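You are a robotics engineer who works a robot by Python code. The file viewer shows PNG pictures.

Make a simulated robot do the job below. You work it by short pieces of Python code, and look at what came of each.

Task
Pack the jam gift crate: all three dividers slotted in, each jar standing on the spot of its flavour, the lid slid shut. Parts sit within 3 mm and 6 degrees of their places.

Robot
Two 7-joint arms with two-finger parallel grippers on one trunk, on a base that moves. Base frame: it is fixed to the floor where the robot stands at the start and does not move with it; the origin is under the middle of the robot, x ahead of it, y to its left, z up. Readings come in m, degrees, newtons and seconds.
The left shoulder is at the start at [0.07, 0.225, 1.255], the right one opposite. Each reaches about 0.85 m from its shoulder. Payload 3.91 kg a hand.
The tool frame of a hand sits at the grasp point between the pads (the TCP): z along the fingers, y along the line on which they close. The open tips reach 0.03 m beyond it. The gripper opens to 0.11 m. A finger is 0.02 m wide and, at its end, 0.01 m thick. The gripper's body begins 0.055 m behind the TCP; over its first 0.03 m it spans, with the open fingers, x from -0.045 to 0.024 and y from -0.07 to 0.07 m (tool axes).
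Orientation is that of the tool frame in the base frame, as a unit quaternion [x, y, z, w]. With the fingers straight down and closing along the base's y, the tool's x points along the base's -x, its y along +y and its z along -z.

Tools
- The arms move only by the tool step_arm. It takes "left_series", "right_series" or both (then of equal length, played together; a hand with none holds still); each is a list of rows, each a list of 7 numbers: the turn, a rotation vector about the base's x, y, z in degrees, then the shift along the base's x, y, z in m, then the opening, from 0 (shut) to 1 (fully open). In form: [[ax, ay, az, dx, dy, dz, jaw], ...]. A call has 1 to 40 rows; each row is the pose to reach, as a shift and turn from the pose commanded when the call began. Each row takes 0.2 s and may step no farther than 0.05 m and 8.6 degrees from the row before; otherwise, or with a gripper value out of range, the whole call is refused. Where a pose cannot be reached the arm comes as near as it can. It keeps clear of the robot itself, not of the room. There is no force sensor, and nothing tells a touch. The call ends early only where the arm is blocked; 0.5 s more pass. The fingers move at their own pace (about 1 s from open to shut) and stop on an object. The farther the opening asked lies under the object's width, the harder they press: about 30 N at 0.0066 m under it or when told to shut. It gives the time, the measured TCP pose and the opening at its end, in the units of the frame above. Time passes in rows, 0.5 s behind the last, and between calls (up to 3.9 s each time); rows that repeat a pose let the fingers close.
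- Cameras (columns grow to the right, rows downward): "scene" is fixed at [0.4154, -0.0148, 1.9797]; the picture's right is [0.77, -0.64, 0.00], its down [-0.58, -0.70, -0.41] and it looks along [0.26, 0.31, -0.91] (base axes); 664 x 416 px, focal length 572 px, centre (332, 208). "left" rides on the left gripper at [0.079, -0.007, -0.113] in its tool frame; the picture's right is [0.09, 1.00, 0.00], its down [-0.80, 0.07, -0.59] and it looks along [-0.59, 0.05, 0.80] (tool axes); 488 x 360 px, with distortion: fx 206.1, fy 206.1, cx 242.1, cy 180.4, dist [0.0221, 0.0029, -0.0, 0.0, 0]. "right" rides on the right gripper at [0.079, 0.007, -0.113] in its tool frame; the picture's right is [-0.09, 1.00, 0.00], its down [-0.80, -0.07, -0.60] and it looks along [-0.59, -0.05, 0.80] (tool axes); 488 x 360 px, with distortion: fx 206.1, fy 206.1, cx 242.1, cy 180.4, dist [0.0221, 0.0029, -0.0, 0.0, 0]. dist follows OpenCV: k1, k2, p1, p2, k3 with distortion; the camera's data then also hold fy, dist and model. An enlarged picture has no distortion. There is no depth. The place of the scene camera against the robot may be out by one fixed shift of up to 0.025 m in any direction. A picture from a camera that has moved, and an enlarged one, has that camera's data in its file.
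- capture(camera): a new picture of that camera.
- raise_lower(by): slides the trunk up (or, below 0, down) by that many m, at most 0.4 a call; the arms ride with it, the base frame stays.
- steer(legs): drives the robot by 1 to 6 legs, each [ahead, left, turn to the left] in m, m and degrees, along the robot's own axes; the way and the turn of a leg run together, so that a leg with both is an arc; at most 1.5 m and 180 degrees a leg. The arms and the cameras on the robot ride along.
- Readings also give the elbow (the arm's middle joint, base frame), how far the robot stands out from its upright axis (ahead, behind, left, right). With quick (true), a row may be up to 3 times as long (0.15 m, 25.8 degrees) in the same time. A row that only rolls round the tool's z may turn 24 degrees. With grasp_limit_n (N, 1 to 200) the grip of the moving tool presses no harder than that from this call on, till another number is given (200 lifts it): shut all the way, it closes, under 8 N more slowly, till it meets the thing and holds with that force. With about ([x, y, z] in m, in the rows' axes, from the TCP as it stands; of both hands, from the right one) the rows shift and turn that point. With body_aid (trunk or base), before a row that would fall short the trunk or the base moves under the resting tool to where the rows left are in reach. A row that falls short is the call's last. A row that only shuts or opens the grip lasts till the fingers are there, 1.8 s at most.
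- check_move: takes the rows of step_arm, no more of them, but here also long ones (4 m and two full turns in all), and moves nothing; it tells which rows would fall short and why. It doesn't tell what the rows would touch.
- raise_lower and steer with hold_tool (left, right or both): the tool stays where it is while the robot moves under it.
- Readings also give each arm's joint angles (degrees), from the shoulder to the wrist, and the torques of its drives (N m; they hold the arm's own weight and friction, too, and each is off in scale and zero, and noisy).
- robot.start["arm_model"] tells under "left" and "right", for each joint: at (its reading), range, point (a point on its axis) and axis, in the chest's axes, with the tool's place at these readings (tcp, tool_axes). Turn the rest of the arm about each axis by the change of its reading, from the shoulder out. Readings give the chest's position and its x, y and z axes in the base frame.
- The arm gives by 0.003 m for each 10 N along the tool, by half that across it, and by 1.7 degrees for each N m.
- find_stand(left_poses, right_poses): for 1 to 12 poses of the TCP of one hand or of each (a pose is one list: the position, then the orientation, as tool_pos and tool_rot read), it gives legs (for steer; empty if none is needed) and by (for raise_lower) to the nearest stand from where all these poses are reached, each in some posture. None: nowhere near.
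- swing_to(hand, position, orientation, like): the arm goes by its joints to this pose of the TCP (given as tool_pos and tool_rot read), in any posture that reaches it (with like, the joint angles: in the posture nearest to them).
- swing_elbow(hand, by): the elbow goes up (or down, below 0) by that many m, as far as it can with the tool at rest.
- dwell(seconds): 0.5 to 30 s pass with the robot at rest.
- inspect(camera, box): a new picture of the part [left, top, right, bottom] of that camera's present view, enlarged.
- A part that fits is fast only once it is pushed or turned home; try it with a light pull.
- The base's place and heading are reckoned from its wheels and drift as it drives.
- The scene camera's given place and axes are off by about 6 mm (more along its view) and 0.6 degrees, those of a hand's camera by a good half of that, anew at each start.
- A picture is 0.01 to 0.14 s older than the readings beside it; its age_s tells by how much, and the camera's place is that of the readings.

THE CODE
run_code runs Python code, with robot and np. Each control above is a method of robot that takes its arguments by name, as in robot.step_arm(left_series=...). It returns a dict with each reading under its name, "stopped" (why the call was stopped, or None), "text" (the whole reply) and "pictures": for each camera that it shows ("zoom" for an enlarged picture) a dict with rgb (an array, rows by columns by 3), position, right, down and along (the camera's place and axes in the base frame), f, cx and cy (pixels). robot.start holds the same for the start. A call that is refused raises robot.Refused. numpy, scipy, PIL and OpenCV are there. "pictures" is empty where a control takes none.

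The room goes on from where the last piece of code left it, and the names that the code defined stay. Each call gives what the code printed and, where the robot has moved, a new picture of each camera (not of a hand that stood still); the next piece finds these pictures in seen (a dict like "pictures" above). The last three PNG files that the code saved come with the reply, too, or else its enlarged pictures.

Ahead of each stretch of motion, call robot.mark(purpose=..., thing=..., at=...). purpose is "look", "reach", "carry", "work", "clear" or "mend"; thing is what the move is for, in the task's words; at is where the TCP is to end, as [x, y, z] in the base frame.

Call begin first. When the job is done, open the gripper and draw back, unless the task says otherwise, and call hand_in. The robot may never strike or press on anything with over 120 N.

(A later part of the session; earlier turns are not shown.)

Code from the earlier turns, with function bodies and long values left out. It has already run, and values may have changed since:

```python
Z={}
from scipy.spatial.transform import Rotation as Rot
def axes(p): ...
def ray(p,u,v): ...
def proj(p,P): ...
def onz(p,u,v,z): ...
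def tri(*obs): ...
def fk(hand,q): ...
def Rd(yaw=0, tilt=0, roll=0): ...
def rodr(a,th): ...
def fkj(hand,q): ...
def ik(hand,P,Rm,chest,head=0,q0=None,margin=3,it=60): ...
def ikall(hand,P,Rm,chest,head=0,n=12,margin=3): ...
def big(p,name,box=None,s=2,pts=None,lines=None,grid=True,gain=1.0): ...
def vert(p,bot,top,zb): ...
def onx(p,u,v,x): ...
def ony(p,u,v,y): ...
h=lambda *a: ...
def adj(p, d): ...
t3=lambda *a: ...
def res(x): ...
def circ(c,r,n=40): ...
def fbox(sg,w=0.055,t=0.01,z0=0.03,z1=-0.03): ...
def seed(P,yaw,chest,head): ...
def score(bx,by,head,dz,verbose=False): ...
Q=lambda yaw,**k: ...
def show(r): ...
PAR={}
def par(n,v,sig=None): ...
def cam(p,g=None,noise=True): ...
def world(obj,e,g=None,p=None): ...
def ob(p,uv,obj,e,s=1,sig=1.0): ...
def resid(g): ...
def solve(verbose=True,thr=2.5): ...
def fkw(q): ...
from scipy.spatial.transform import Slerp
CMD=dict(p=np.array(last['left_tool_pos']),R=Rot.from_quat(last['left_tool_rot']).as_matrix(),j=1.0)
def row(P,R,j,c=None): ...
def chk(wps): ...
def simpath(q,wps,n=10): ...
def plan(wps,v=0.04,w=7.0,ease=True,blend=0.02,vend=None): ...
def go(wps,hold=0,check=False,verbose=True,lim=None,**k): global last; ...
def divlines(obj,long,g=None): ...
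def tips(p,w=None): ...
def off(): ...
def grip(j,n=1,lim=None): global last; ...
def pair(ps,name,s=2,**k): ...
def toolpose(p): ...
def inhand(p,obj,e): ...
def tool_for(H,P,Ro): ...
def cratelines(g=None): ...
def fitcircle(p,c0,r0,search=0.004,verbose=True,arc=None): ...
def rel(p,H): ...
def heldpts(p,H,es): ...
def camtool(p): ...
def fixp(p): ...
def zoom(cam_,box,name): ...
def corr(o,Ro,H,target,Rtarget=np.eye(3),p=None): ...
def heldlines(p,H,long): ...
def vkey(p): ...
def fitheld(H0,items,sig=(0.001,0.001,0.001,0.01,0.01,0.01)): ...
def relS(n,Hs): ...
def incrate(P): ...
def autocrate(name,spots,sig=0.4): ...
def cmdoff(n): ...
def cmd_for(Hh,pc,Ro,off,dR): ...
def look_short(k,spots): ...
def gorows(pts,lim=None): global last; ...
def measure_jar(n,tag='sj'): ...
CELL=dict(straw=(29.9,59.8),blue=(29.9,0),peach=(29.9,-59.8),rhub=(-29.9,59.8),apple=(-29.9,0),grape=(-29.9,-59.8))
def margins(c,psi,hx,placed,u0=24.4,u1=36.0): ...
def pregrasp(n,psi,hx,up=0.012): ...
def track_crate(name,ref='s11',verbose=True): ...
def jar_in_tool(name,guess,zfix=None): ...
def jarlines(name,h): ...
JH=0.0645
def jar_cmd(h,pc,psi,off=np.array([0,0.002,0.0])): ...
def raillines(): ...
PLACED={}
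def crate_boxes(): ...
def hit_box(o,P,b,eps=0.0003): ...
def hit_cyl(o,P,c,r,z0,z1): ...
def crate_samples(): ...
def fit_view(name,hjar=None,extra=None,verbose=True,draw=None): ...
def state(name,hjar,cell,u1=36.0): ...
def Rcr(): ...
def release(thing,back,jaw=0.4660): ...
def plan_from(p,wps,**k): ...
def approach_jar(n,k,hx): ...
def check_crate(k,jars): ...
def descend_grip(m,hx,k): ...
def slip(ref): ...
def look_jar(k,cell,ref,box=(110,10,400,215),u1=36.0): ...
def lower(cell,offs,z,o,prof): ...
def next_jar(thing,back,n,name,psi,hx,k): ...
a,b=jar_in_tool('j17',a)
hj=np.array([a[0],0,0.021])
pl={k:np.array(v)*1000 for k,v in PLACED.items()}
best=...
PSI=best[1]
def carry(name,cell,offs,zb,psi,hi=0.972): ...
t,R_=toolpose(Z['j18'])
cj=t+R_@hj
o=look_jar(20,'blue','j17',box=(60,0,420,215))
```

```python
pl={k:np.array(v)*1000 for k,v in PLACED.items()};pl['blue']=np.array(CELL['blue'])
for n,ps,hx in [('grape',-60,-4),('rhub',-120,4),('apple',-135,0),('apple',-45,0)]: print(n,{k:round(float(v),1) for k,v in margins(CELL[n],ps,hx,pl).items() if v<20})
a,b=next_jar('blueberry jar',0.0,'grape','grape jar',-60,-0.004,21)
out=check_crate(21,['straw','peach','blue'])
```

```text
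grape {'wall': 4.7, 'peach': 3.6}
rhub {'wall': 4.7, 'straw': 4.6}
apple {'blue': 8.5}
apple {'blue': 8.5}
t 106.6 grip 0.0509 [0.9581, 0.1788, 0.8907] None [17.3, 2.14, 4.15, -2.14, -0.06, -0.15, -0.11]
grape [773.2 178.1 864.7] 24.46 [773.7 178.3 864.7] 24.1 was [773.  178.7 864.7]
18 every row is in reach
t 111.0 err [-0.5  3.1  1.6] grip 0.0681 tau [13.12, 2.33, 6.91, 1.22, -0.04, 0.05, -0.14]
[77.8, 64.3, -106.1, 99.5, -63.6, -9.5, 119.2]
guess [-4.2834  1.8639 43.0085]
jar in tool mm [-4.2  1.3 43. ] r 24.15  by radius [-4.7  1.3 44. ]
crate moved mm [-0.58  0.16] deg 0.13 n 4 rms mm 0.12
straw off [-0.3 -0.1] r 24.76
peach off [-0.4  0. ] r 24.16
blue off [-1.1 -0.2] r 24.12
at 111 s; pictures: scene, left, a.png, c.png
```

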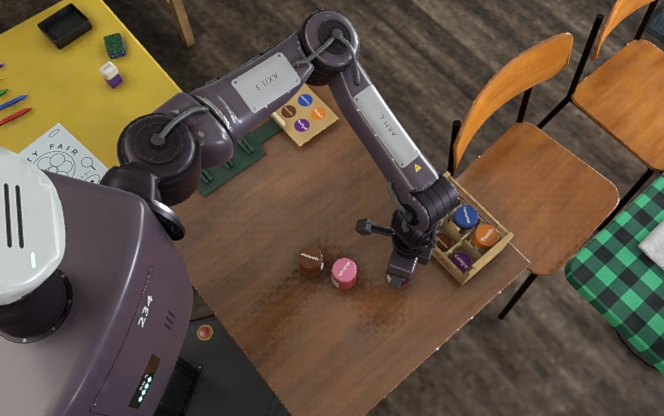

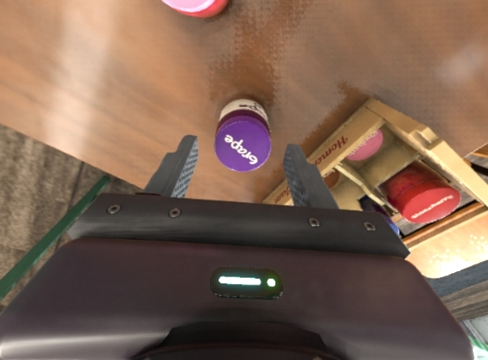

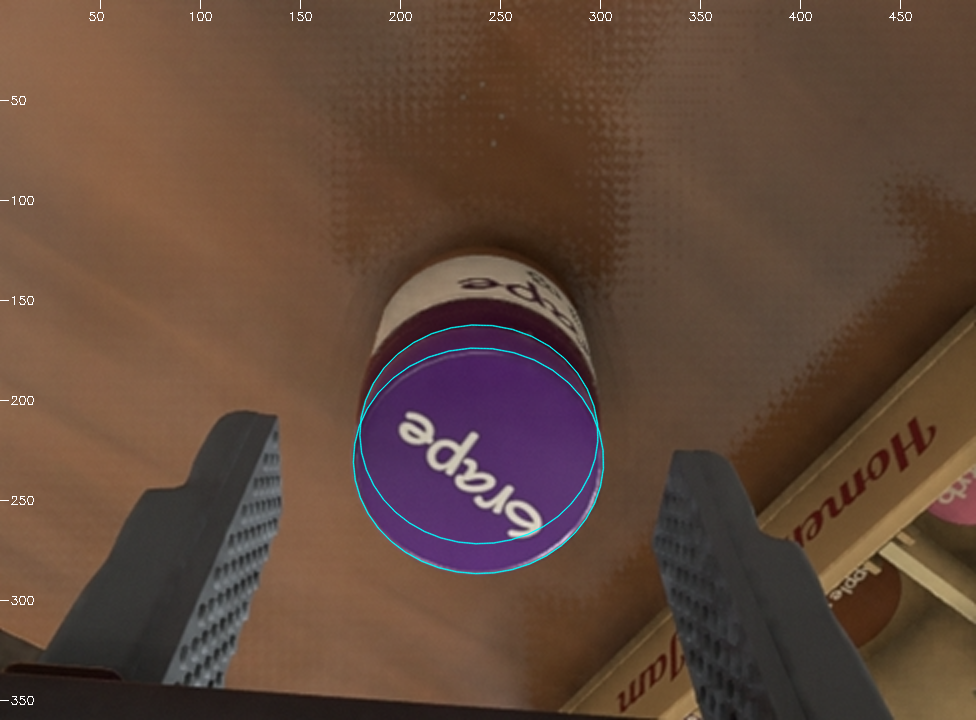

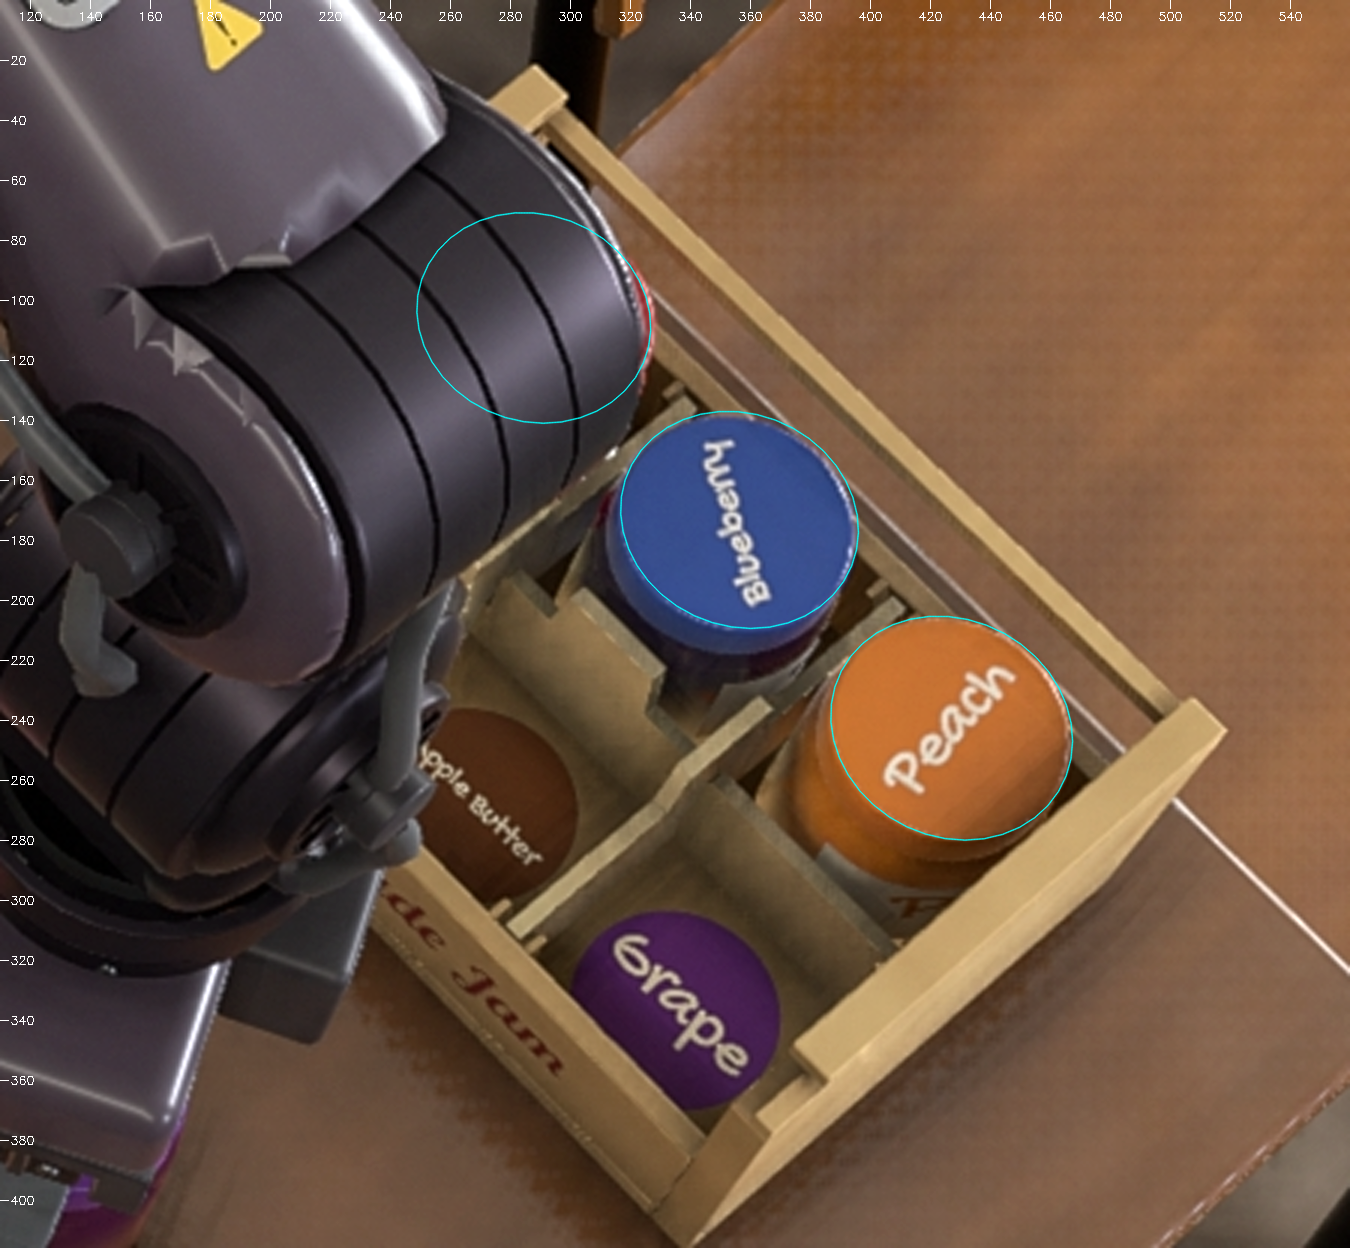

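```python
PLACED['blue']=(np.array(CELL['blue'])+[-1.0,-0.3])/1000
a,b=descend_grip((a+b)/2,-0.004,22)
assert abs(a[0]+0.004)<0.002 and abs(a[1])<0.0025
r=grip(0.0)
zoom('left',[150,80,340,215],'j23');a,b=jar_in_tool('j23',a);hj=np.array([(a[0]+b[0])/2,0,(a[2]+b[2])/2])
r=carry('grape jar','grape',(-1.0,3.0),0.045,-59,hi=0.952)
o=look_jar(24,'grape','j23',box=(90,10,420,215))
big(cam(Z['j24']),'a',s=3,gain=1.2,lines=cratelines())
```

```text
jar in tool mm [-4.5 -1.4 20.8] r 24.42  by radius [-4.1 -1.4 20.1]
t 113.4 grip 0.0476 [0.772, 0.1824, 0.8851] None [12.76, 1.47, 6.9, 1.09, 0.06, -0.08, -0.16]
jar in tool mm [-4.   0.2 20.8] r 24.5  by radius [-3.3  0.2 19.7]
8 every row is in reach
t 115.5 n 9 pos [0.8992, 0.1261, 0.9302] err mm [ 1.8  3.5 -0.3] rot err [-0.2   0.11 -0.22] grip 0.0476 
 q [83.1, 50.4, -107.2, 65.0, -67.3, 5.3, 102.9] tau [17.51, 1.59, 6.75, -0.72, 0.01, -0.03, -0.11] chest [0.2581, 0.3327, 1.3344]
crate moved mm [-0.71  0.1 ] deg 0.1 n 6 rms mm 0.1
slip px 0 0 score 1.0 grip 0.0476
view fit n 277 / 301 med res mm 0.15 d [-0.4  0.7 -1.3  0.6  0.4 -1.1]
cap off [-0.   4.3] bottom z 45.2 tips z 100.0 psi -59.2 tool tilt [-0.02 -0.34] {'wall': 8.3, 'peach': 5.9}
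at 116 s; pictures: scene, left, a.png
```

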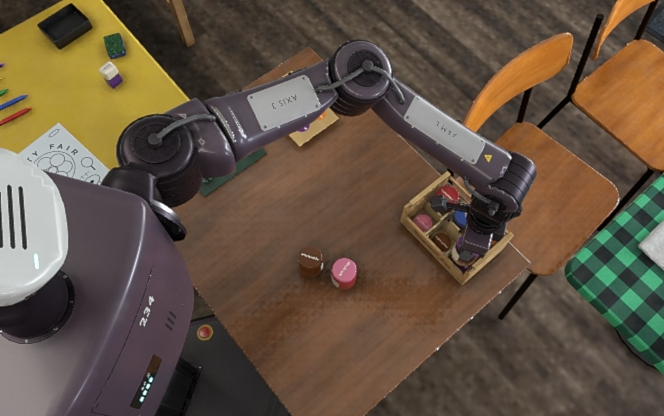

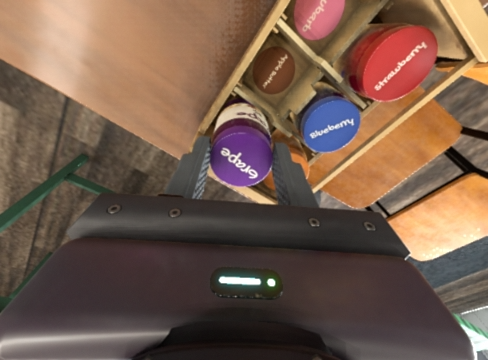

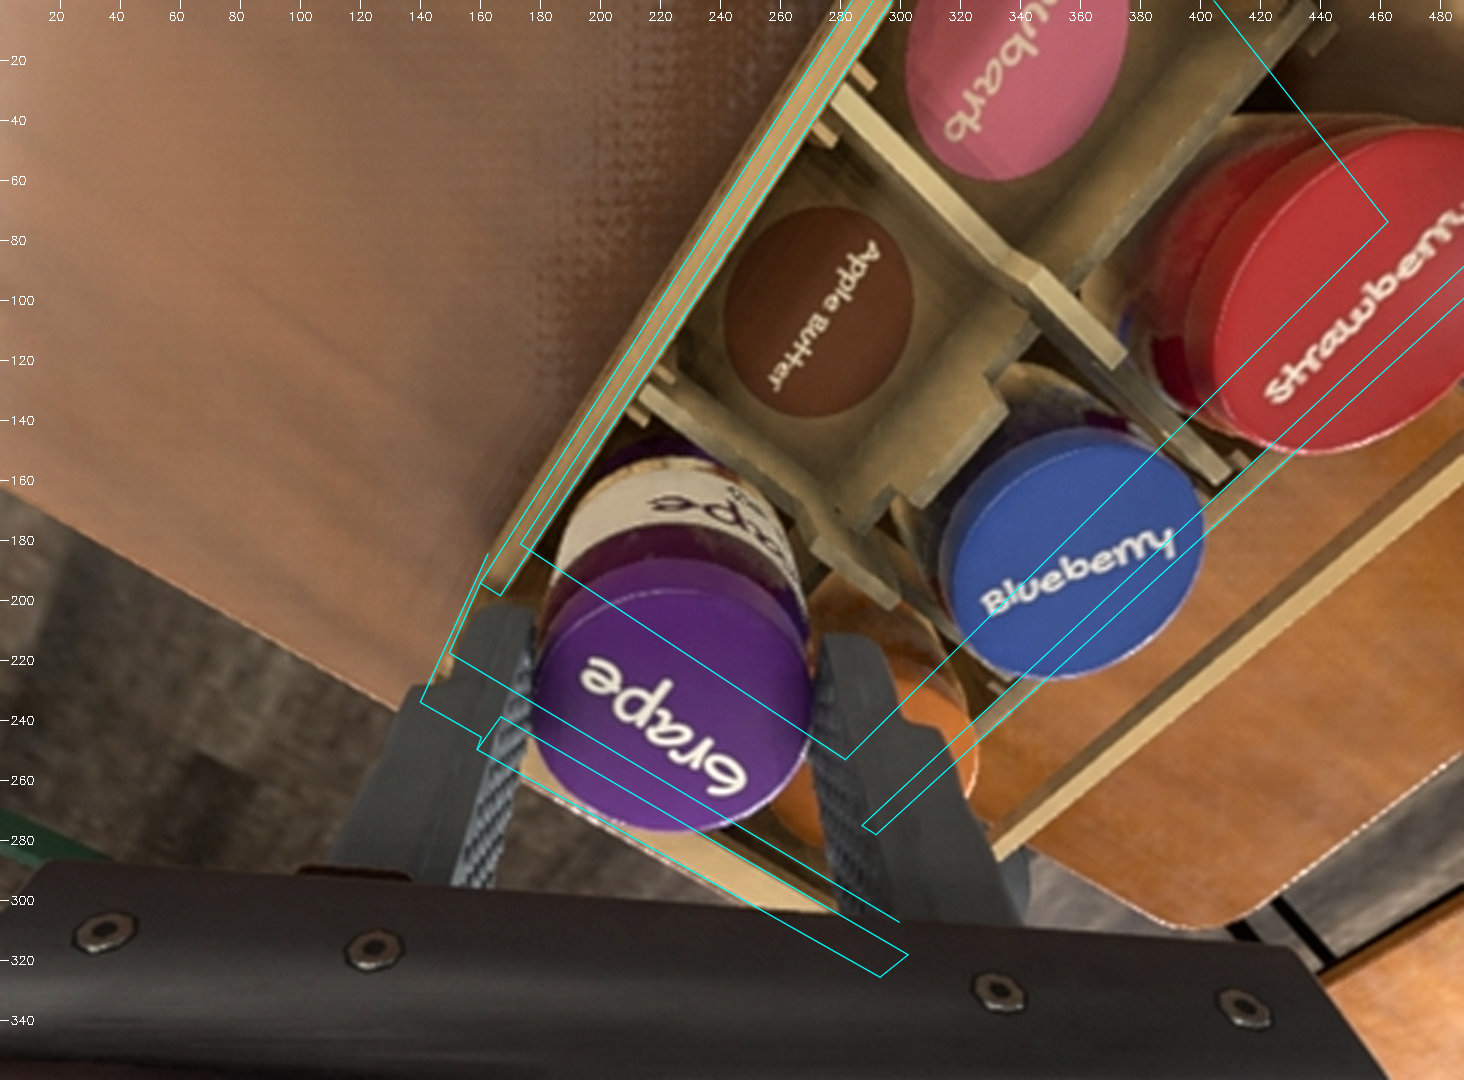

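```python
P3=[(.7,.015),(1,.06),(1,.16),(1,.33),(1,.55),(1,.76),(1,.92),(1,1)]
r=lower('grape',(0,0.2),0.0050,o,P3)
o=look_jar(25,'grape','j23',box=(90,10,420,215))
big(cam(Z['j25']),'a',s=2,gain=1.2,lines=cratelines())
```

```text
t 117.5 err [0.3 4.  0.8] grip 0.0476 tau [17.53, 1.54, 5.89, -0.93, 0.01, 0.1, -0.14]
crate moved mm [-0.69  0.15] deg 0.11 n 5 rms mm 0.11
slip px 0 0 score 1.0 grip 0.0476
view fit n 193 / 205 med res mm 0.17 d [-0.2  0.1 -0.3  0.2  0.  -0.6]
cap off [-0.7  0.3] bottom z 5.4 tips z 60.1 psi -59.2 tool tilt [-0.04 -0.25] {'wall': 4.3, 'peach': 4.5}
at 117 s; pictures: scene, left, a.png
```

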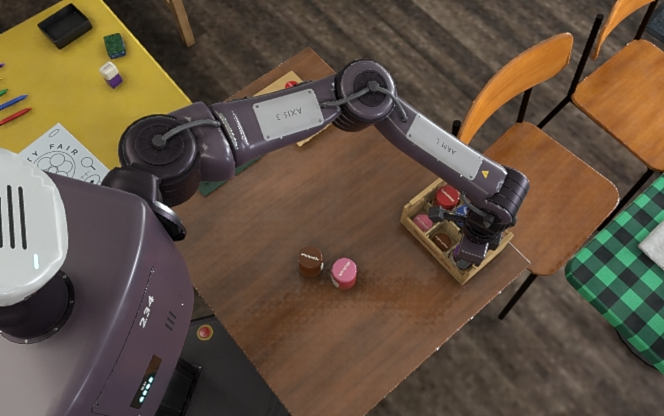

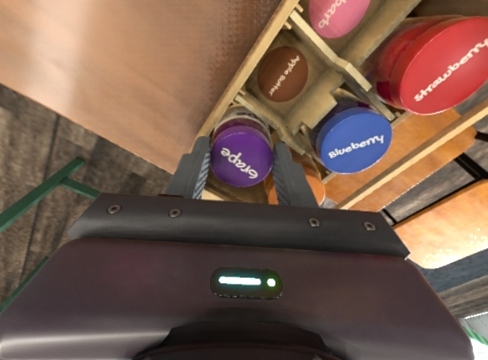

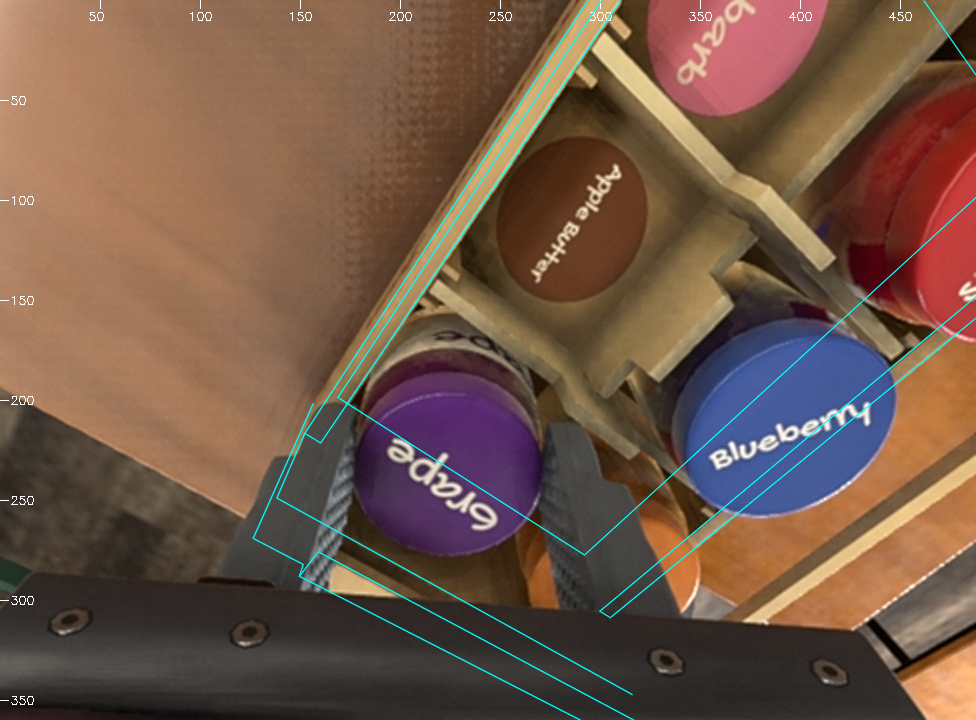

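```python
PLACED['grape']=(np.array(CELL['grape'])+[-0.7,0.3])/1000
a,b=next_jar('grape jar',0.003,'rhub','rhubarb jar',-85,0.004,26)
out=check_crate(26,['straw','peach','blue','grape'])
```

```text
t 118.3 grip 0.0513 [0.8975, 0.1224, 0.8911] None [17.1, 1.33, 5.57, -1.08, -0.09, 0.06, -0.16]
rhub [679.4 251.2 864.7] 24.4 [679.6 251.4 864.7] 24.26 was [679.2 252.2 864.7]
13 every row is in reach
t 121.3 err [ 0.6  4.  -0.5] grip 0.0676 tau [9.17, 2.59, 5.69, 2.99, 0.01, 0.1, -0.17]
[76.6, 73.4, -111.7, 121.0, -61.2, -20.5, 103.7]
guess [ 2.9588  1.2263 41.4111]
jar in tool mm [ 3.9  0.4 41.4] r 24.07  by radius [ 3.2  0.5 42.9]
crate moved mm [-0.6   0.16] deg 0.13 n 7 rms mm 0.1
straw off [ 0.9 -0.6] r 24.12
peach off [-0.4  0.1] r 24.17
blue off [-1.1 -0.3] r 24.12
grape off [-0.2  0.2] r 24.13
at 121 s; pictures: scene, left, a.png, c.png
```

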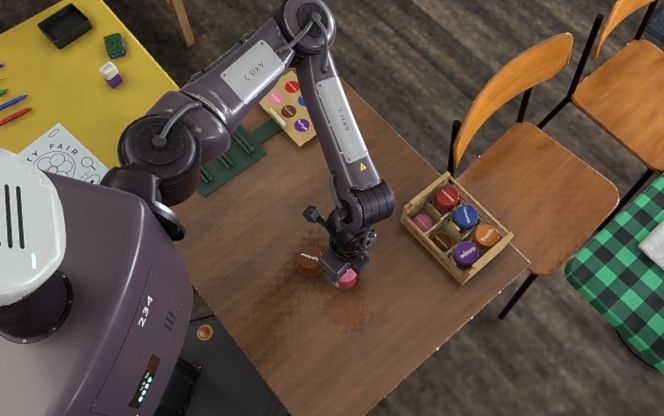

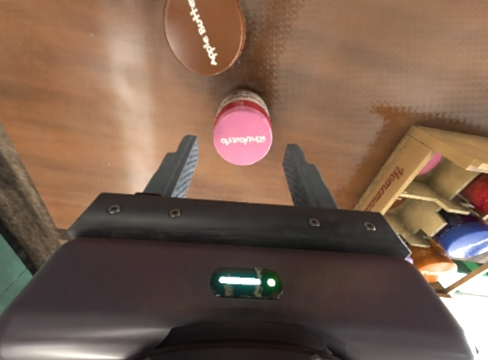

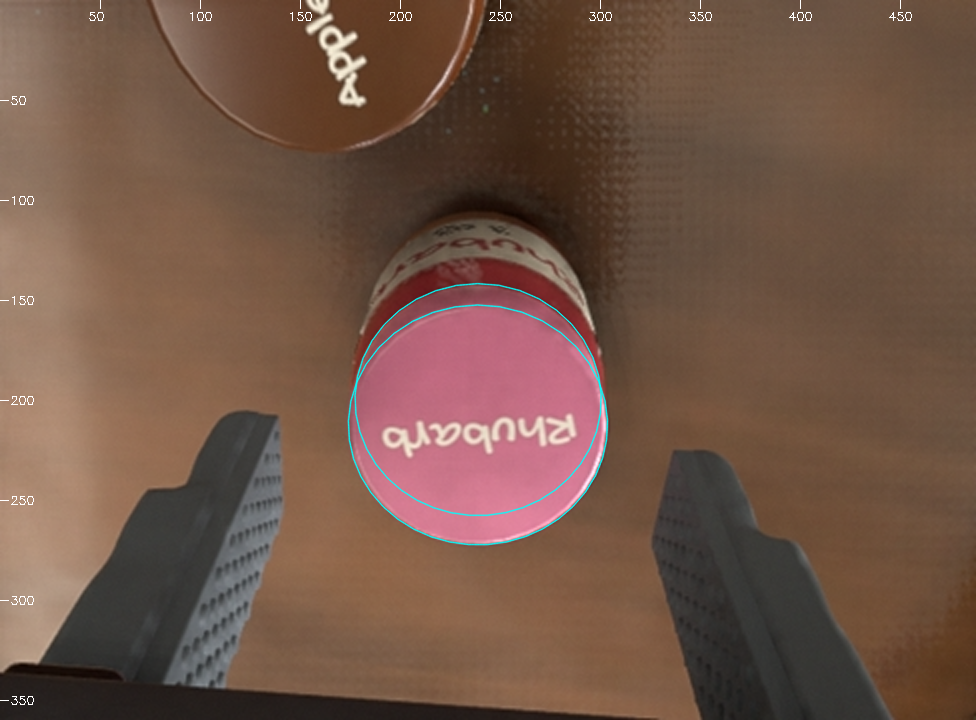

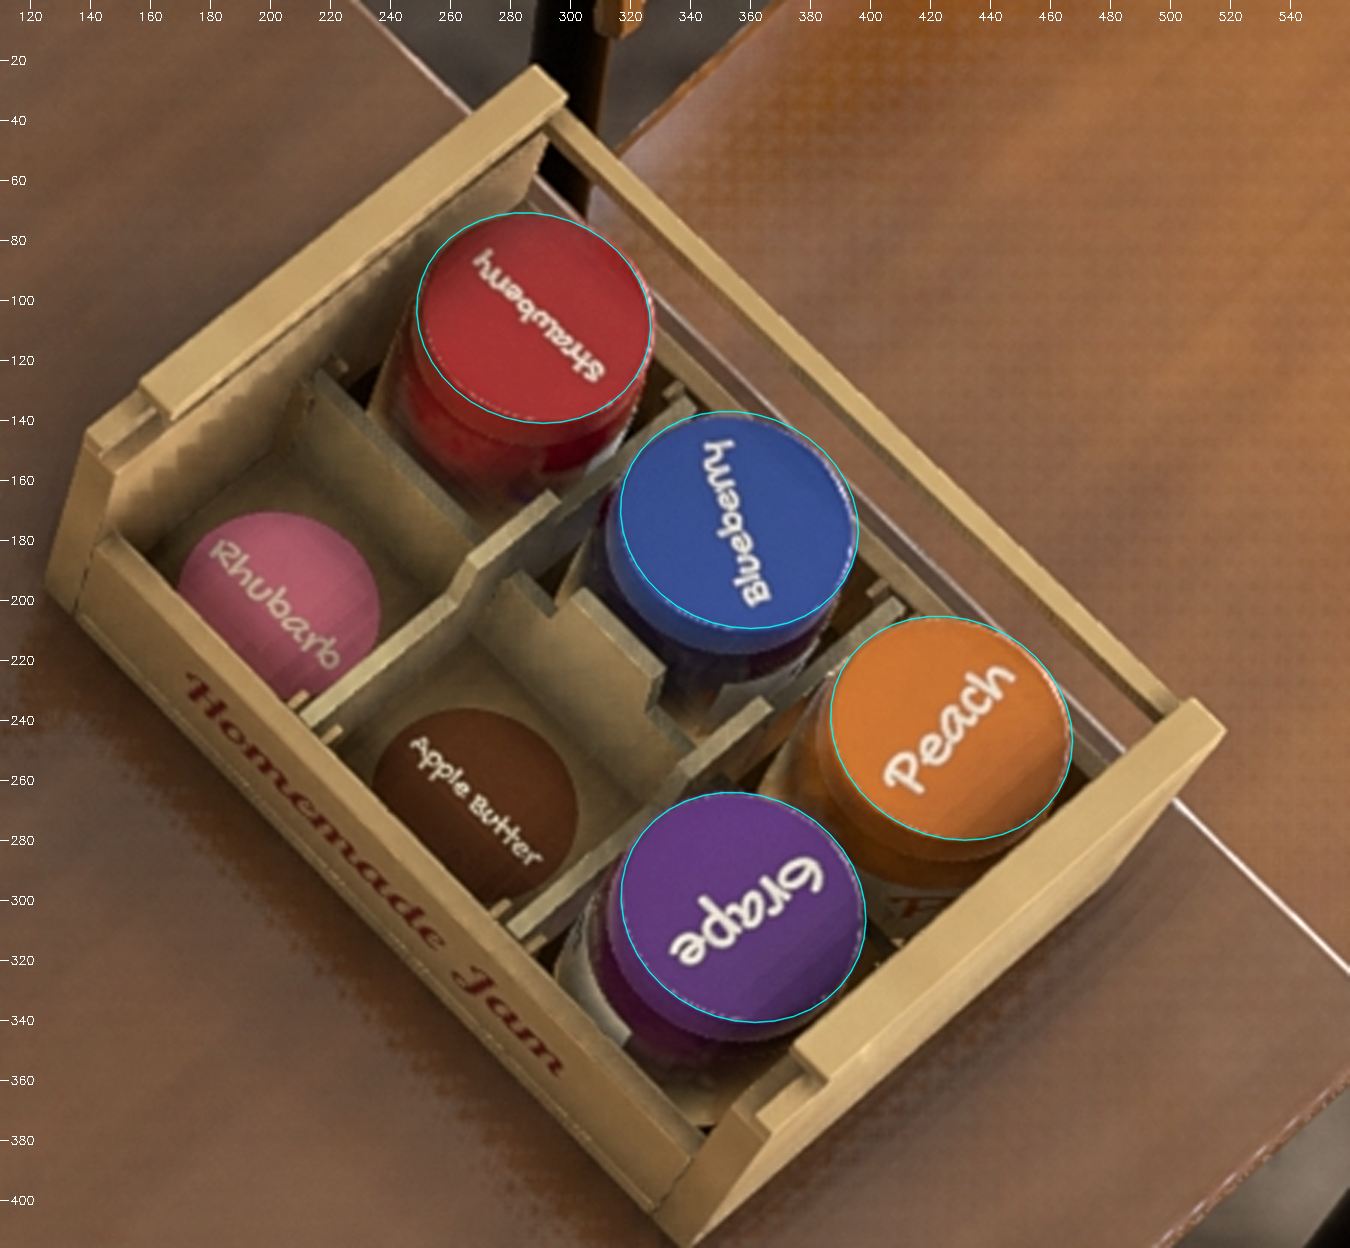

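```python
a,b=descend_grip((a+b)/2,0.004,27)
assert abs(a[0]-0.004)<0.002 and abs(a[1])<0.0025
r=grip(0.0)
zoom('left',[150,80,340,215],'j28');a,b=jar_in_tool('j28',a);hj=np.array([(a[0]+b[0])/2,0,(a[2]+b[2])/2])
r=carry('rhubarb jar','rhub',(-1.5,-4.5),0.045,-121,hi=0.980)
o=look_jar(29,'rhub','j28',box=(90,10,420,215))
big(cam(Z['j29']),'a',s=3,gain=1.2,lines=cratelines())
```

```text
jar in tool mm [ 4.3 -0.3 20.8] r 23.78  by radius [ 2.7 -0.2 23.8]
t 124.8 grip 0.0476 [0.6813, 0.2472, 0.8856] None [9.65, 1.67, 5.6, 3.22, 0.01, -0.07, -0.18]
jar in tool mm [ 4.5  0.  20.8] r 24.01  by radius [ 3.6  0.1 22.4]
12 every row is in reach
t 128.3 n 13 pos [0.8958, 0.2308, 0.9319] err mm [0.8 2.7 0.1] rot err [-0.07  0.36  0.09] grip 0.0476 
 q [84.9, 69.0, -109.9, 81.8, -65.0, 1.7, 38.3] tau [14.06, 1.42, 7.63, 0.03, -0.13, -0.11, -0.1] chest [0.258, 0.3334, 1.3366]
crate moved mm [-0.62  0.19] deg 0.17 n 5 rms mm 0.09
slip px 0 0 score 0.92 grip 0.0476
view fit n 372 / 377 med res mm 0.14 d [0.1 0.7 0.3 0.2 0.4 0.1]
cap off [-1.5 -4.4] bottom z 44.7 tips z 100.8 psi -121.0 tool tilt [-0.24 -0.15] {'wall': 8.7, 'straw': 8.4}
at 128 s; pictures: scene, left, a.png
```

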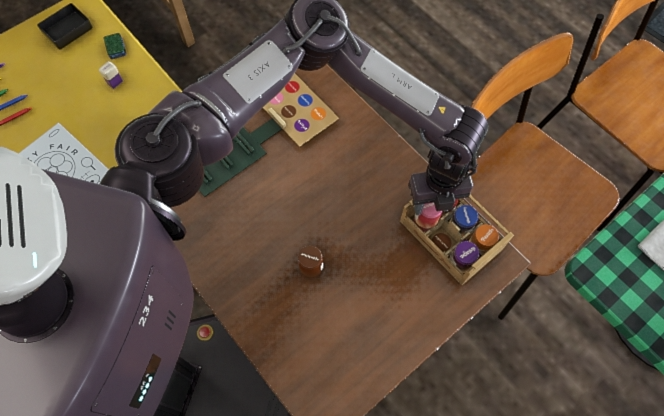

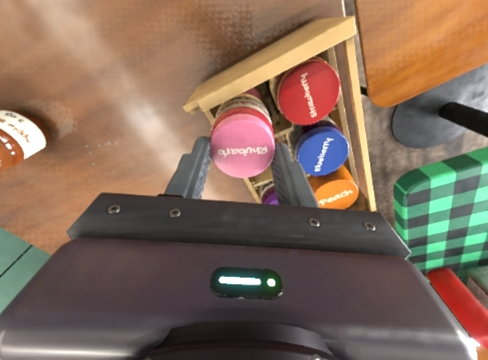

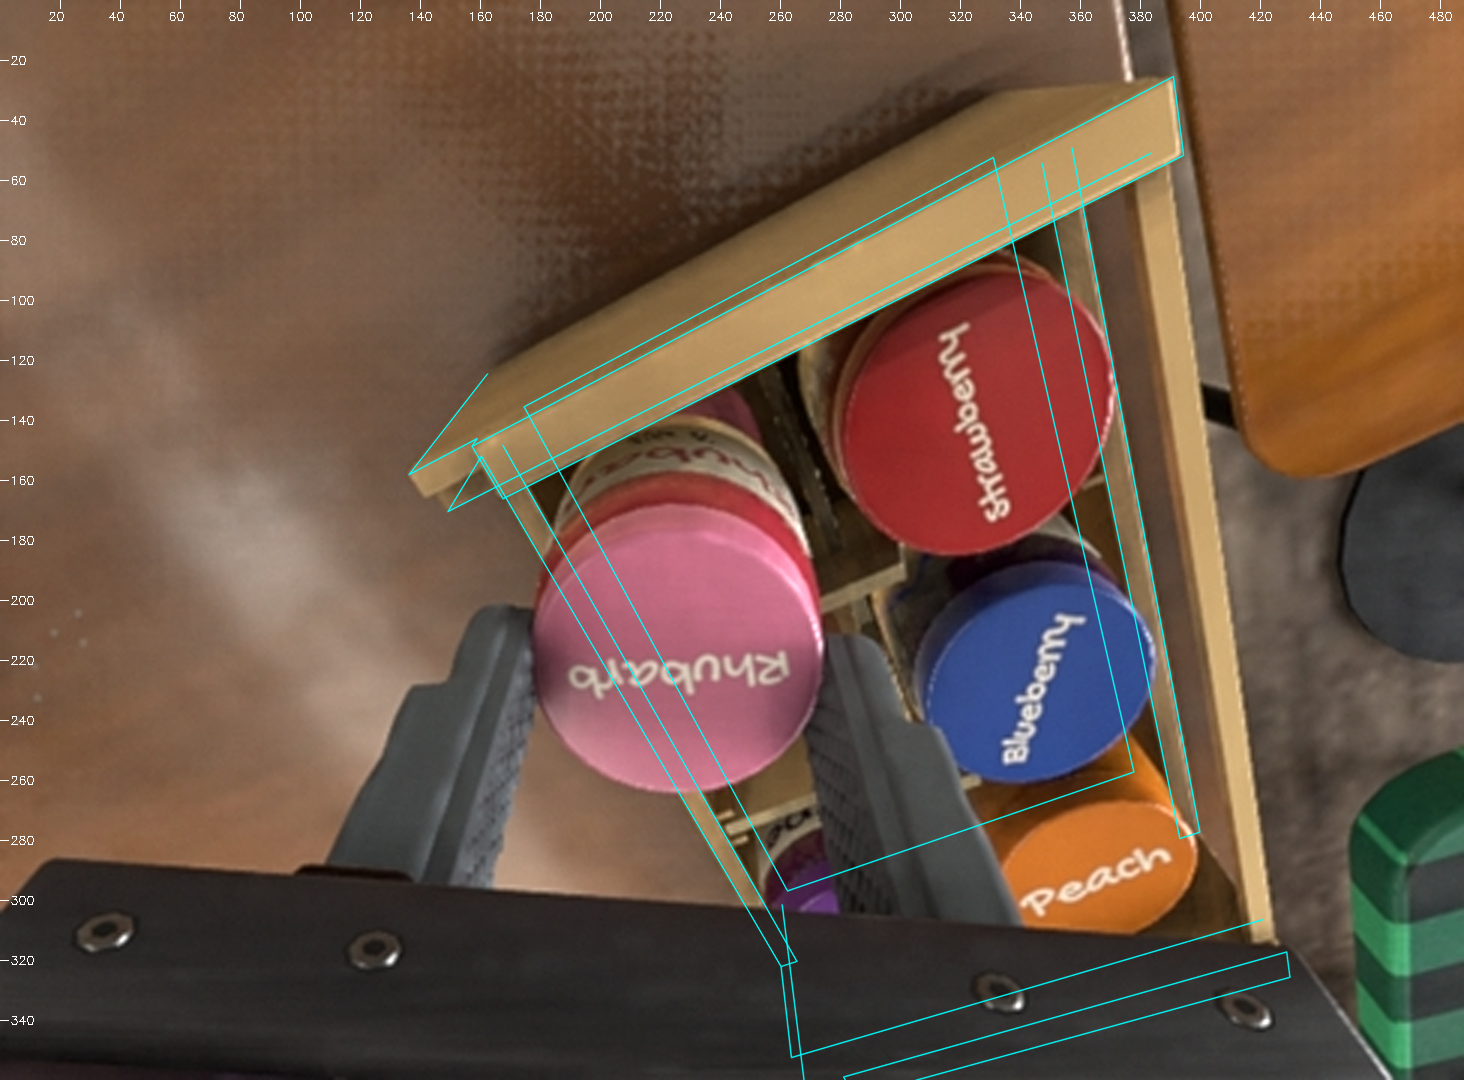

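```python
r=lower('rhub',(0,-0.2),0.0050,o,P3)
o=look_jar(30,'rhub','j28',box=(90,10,420,215))
big(cam(Z['j30']),'a',s=2,gain=1.2,lines=cratelines())
```

```text
t 130.2 err [0.8 3.5 1.1] grip 0.0476 tau [14.0, 2.66, 6.76, -0.19, 0.07, -0.07, -0.09]
crate moved mm [-0.64  0.2 ] deg 0.18 n 5 rms mm 0.09
slip px 0 0 score 0.92 grip 0.0476
view fit n 311 / 319 med res mm 0.15 d [-0.5  0.5 -0.7  0.5  0.  -0.3]
cap off [ 0.3 -0.3] bottom z 5.7 tips z 61.8 psi -121.0 tool tilt [-0.35 -0.12] {'wall': 4.5, 'straw': 4.9}
at 130 s; pictures: scene, left, a.png
```

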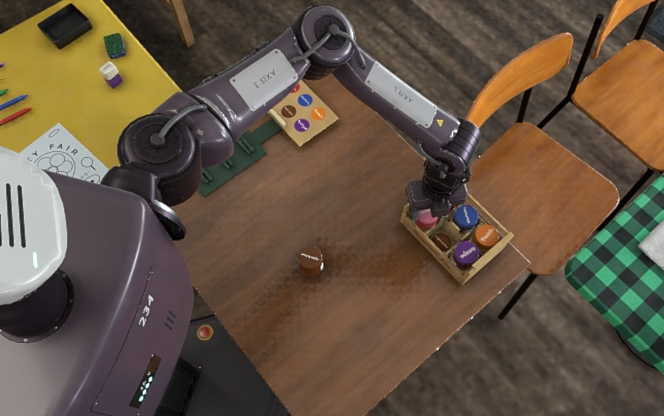

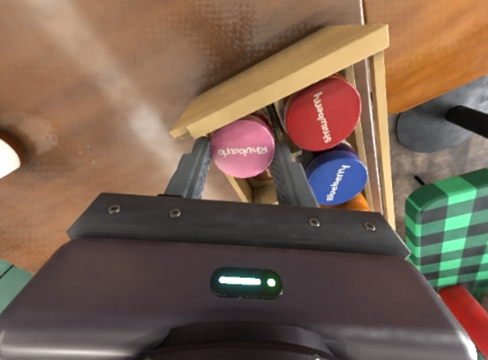

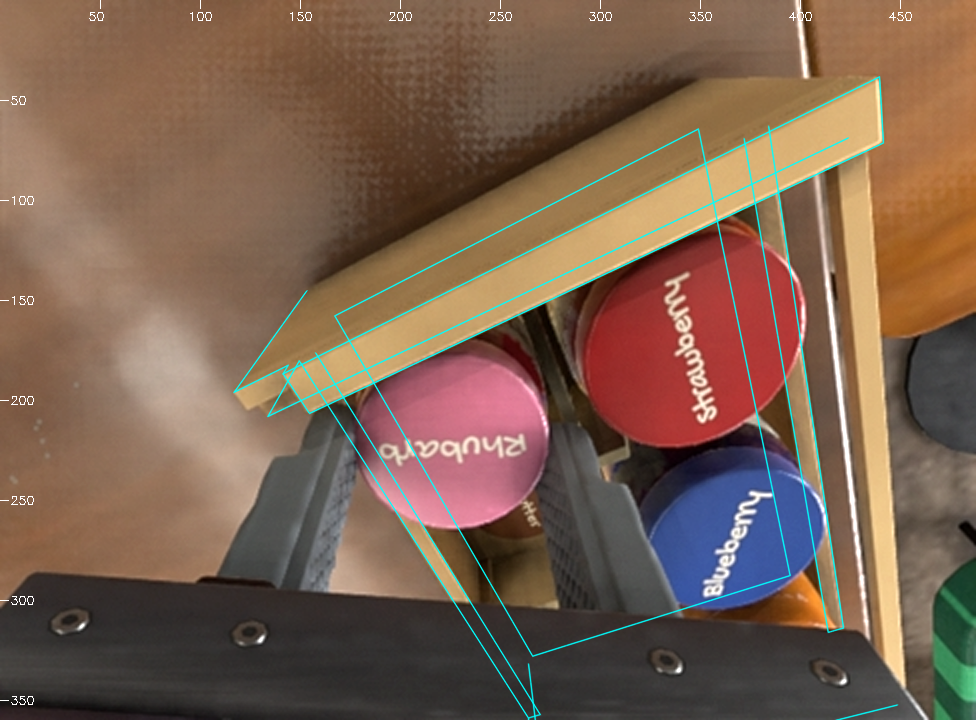

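```python
PLACED['rhub']=(np.array(CELL['rhub'])+[0.3,-0.3])/1000
a,b=next_jar('rhubarb jar',-0.003,'apple','apple butter jar',-135,0.0,31)
out=check_crate(31,['straw','peach','blue','grape','rhub'])
```

```text
t 131.1 grip 0.0518 [0.8979, 0.2356, 0.8938] None [13.0, 1.77, 6.32, -0.35, -0.08, -0.02, -0.18]
apple [641.9 317.4 864.7] 24.04 [642.  317.5 864.7] 23.95 was [642.  317.1 864.7]
13 every row is in reach
t 134.9 err [0.1 2.9 1.2] grip 0.0676 tau [4.91, 1.97, 4.06, 3.47, 0.07, -0.09, -0.19]
[74.0, 86.8, -117.0, 132.4, -55.5, -28.2, 47.4]
guess [ 0.0786  1.372  43.4804]
jar in tool mm [-0.1 -0.3 43.5] r 23.85  by radius [-1.6 -0.2 46.5]
crate moved mm [-0.59  0.15] deg 0.13 n 6 rms mm 0.1
straw off [ 1.  -0.6] r 24.14
peach off [-0.4  0.1] r 24.18
blue off [-1.1 -0.2] r 24.13
grape off [-0.2  0.2] r 24.12
rhub off [0.4 0.7] r 24.24
at 135 s; pictures: scene, left, a.png, c.png
```

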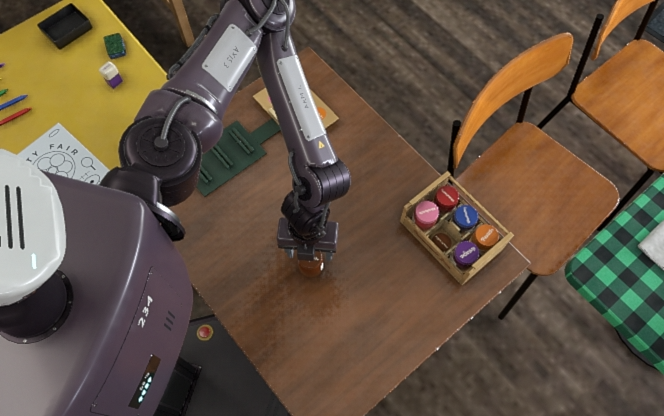

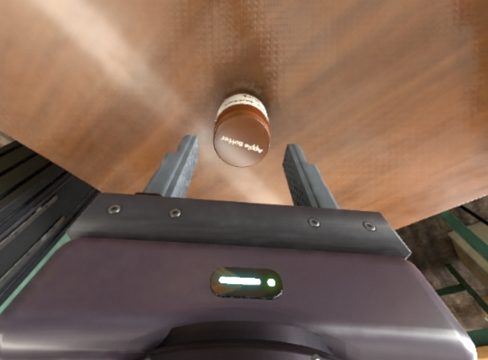

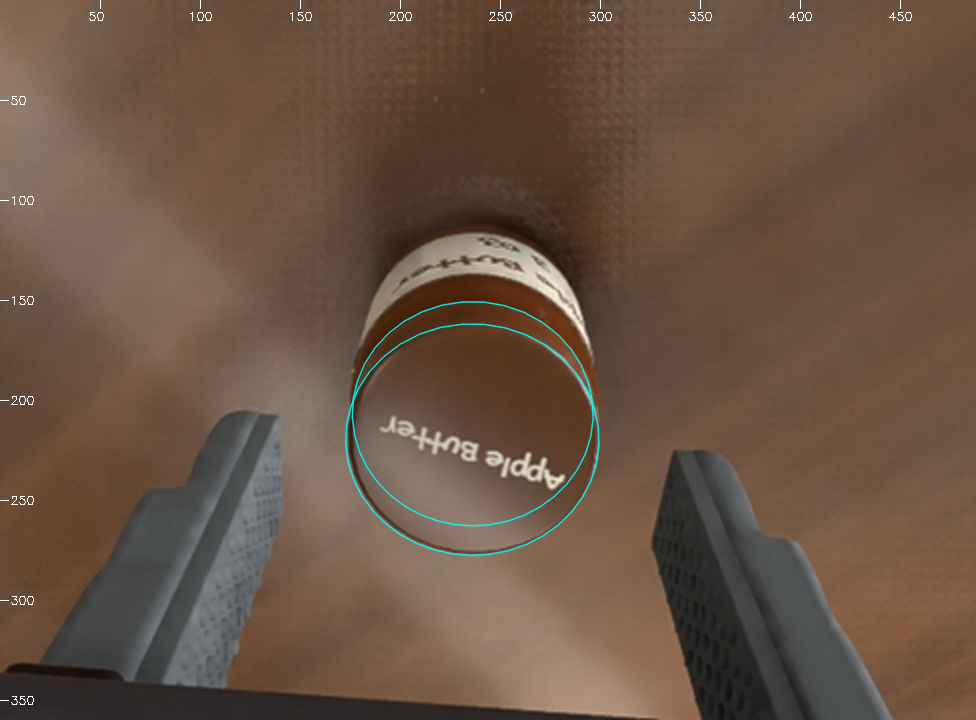

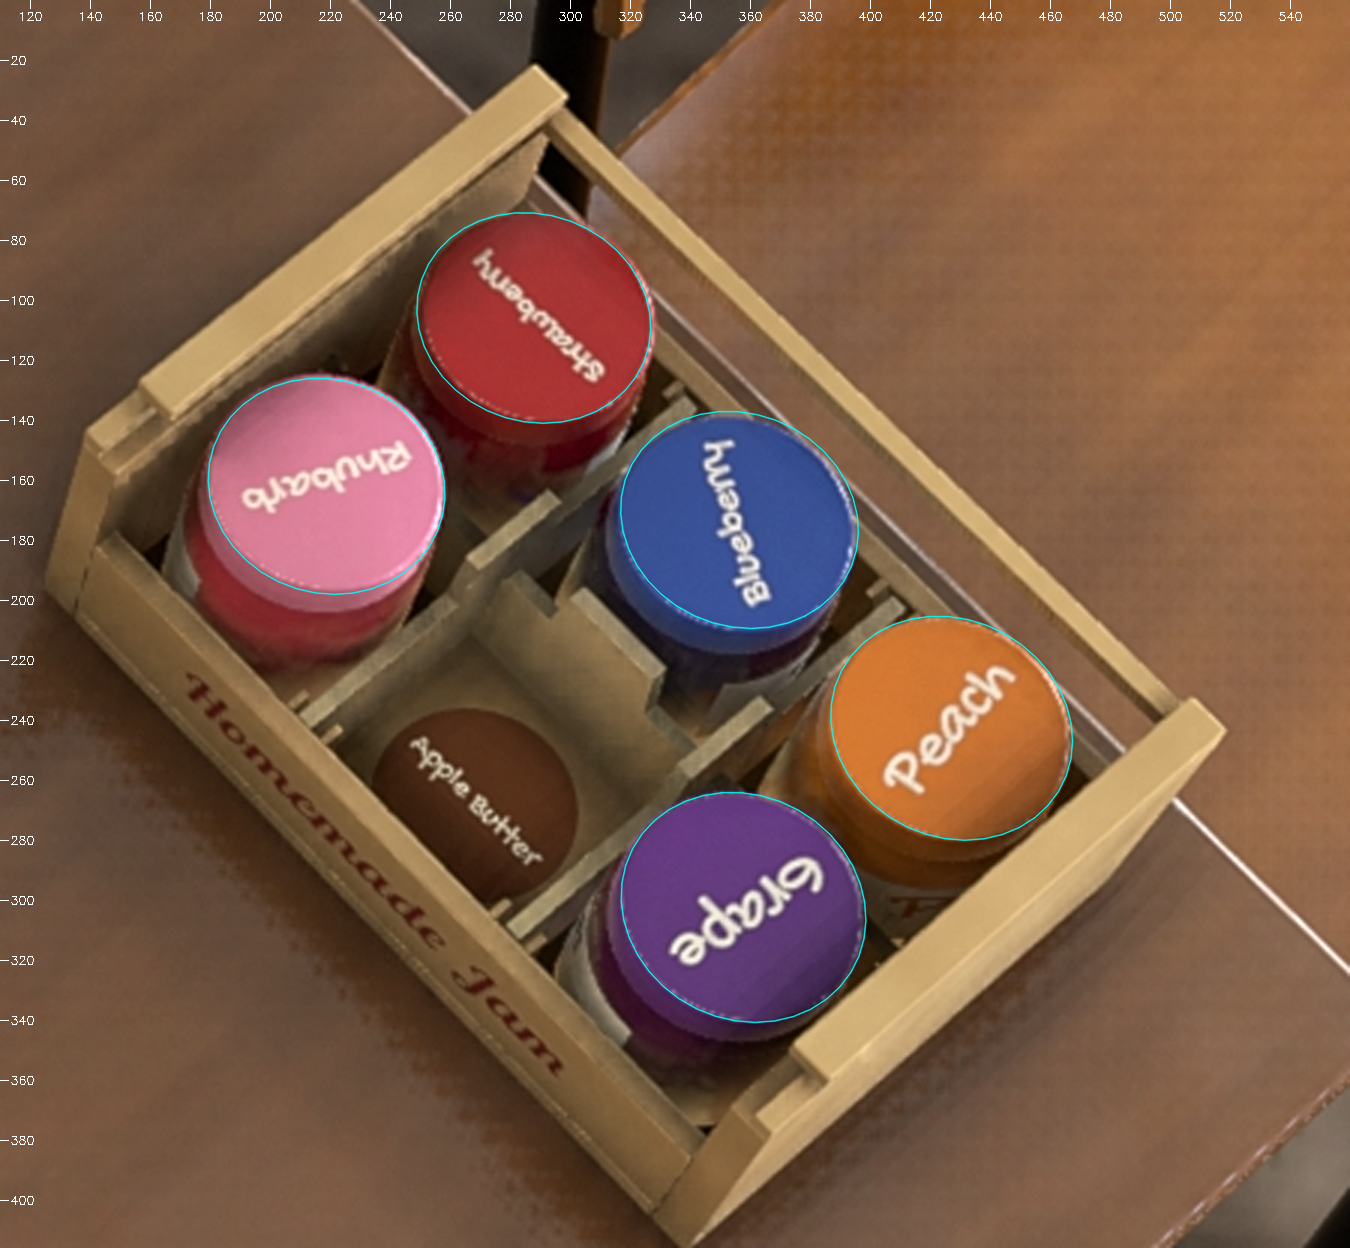

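```python
a,b=descend_grip(a,0.0,32)
assert abs(a[0])<0.002 and abs(a[1])<0.0025
r=grip(0.0)
zoom('left',[150,80,340,215],'j33');a,b=jar_in_tool('j33',a);hj=np.array([a[0]-0.0002,0,0.0212])
r=carry('apple butter jar','apple',(-4,0),0.046,-135,hi=0.978)
o=look_jar(34,'apple','j33',box=(90,10,420,215))
big(cam(Z['j34']),'a',s=3,gain=1.2,lines=cratelines());t,R_=toolpose(Z['j34']);cj=t+R_@hj
big(cam(Z['sj34']),'c',[170,100,440,380],3,lines=[circ(cj,0.0243),circ(cj-[0,0,0.06],0.026)],gain=1.2)
```

```text
jar in tool mm [-0.2 -1.6 20.8] r 24.28  by radius [-0.3 -1.6 20.9]
t 138.5 grip 0.0479 [0.6421, 0.3173, 0.8848] None [5.83, 2.13, 4.17, 4.09, 0.05, -0.03, -0.16]
jar in tool mm [ 0.2  0.1 20.8] r 24.36  by radius [ 0.4  0.1 20.4]
14 every row is in reach
t 141.8 n 15 pos [0.8953, 0.177, 0.9324] err mm [-0.1  0.7  0. ] rot err [-0.19  0.17 -0.26] grip 0.0479 
 q [83.9, 60.2, -108.2, 75.0, -66.3, 3.1, 26.5] tau [16.61, 1.6, 7.33, -0.14, -0.09, -0.06, -0.08] chest [0.2574, 0.3336, 1.3352]
crate moved mm [-0.58  0.16] deg 0.17 n 4 rms mm 0.06
slip px 0 0 score 0.84 grip 0.0479
view fit n 300 / 354 med res mm 0.12 d [ 0.2  0.  -0.6 -0.6 -2.  -0.2]
cap off [-5.  -0.4] bottom z 44.9 tips z 100.6 psi -135.3 tool tilt [-0.23 -0.14] {'blue': 12.1, 'grape': 5.5, 'rhub': 11.6}
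at 142 s; pictures: scene, left, a.png, c.png
```

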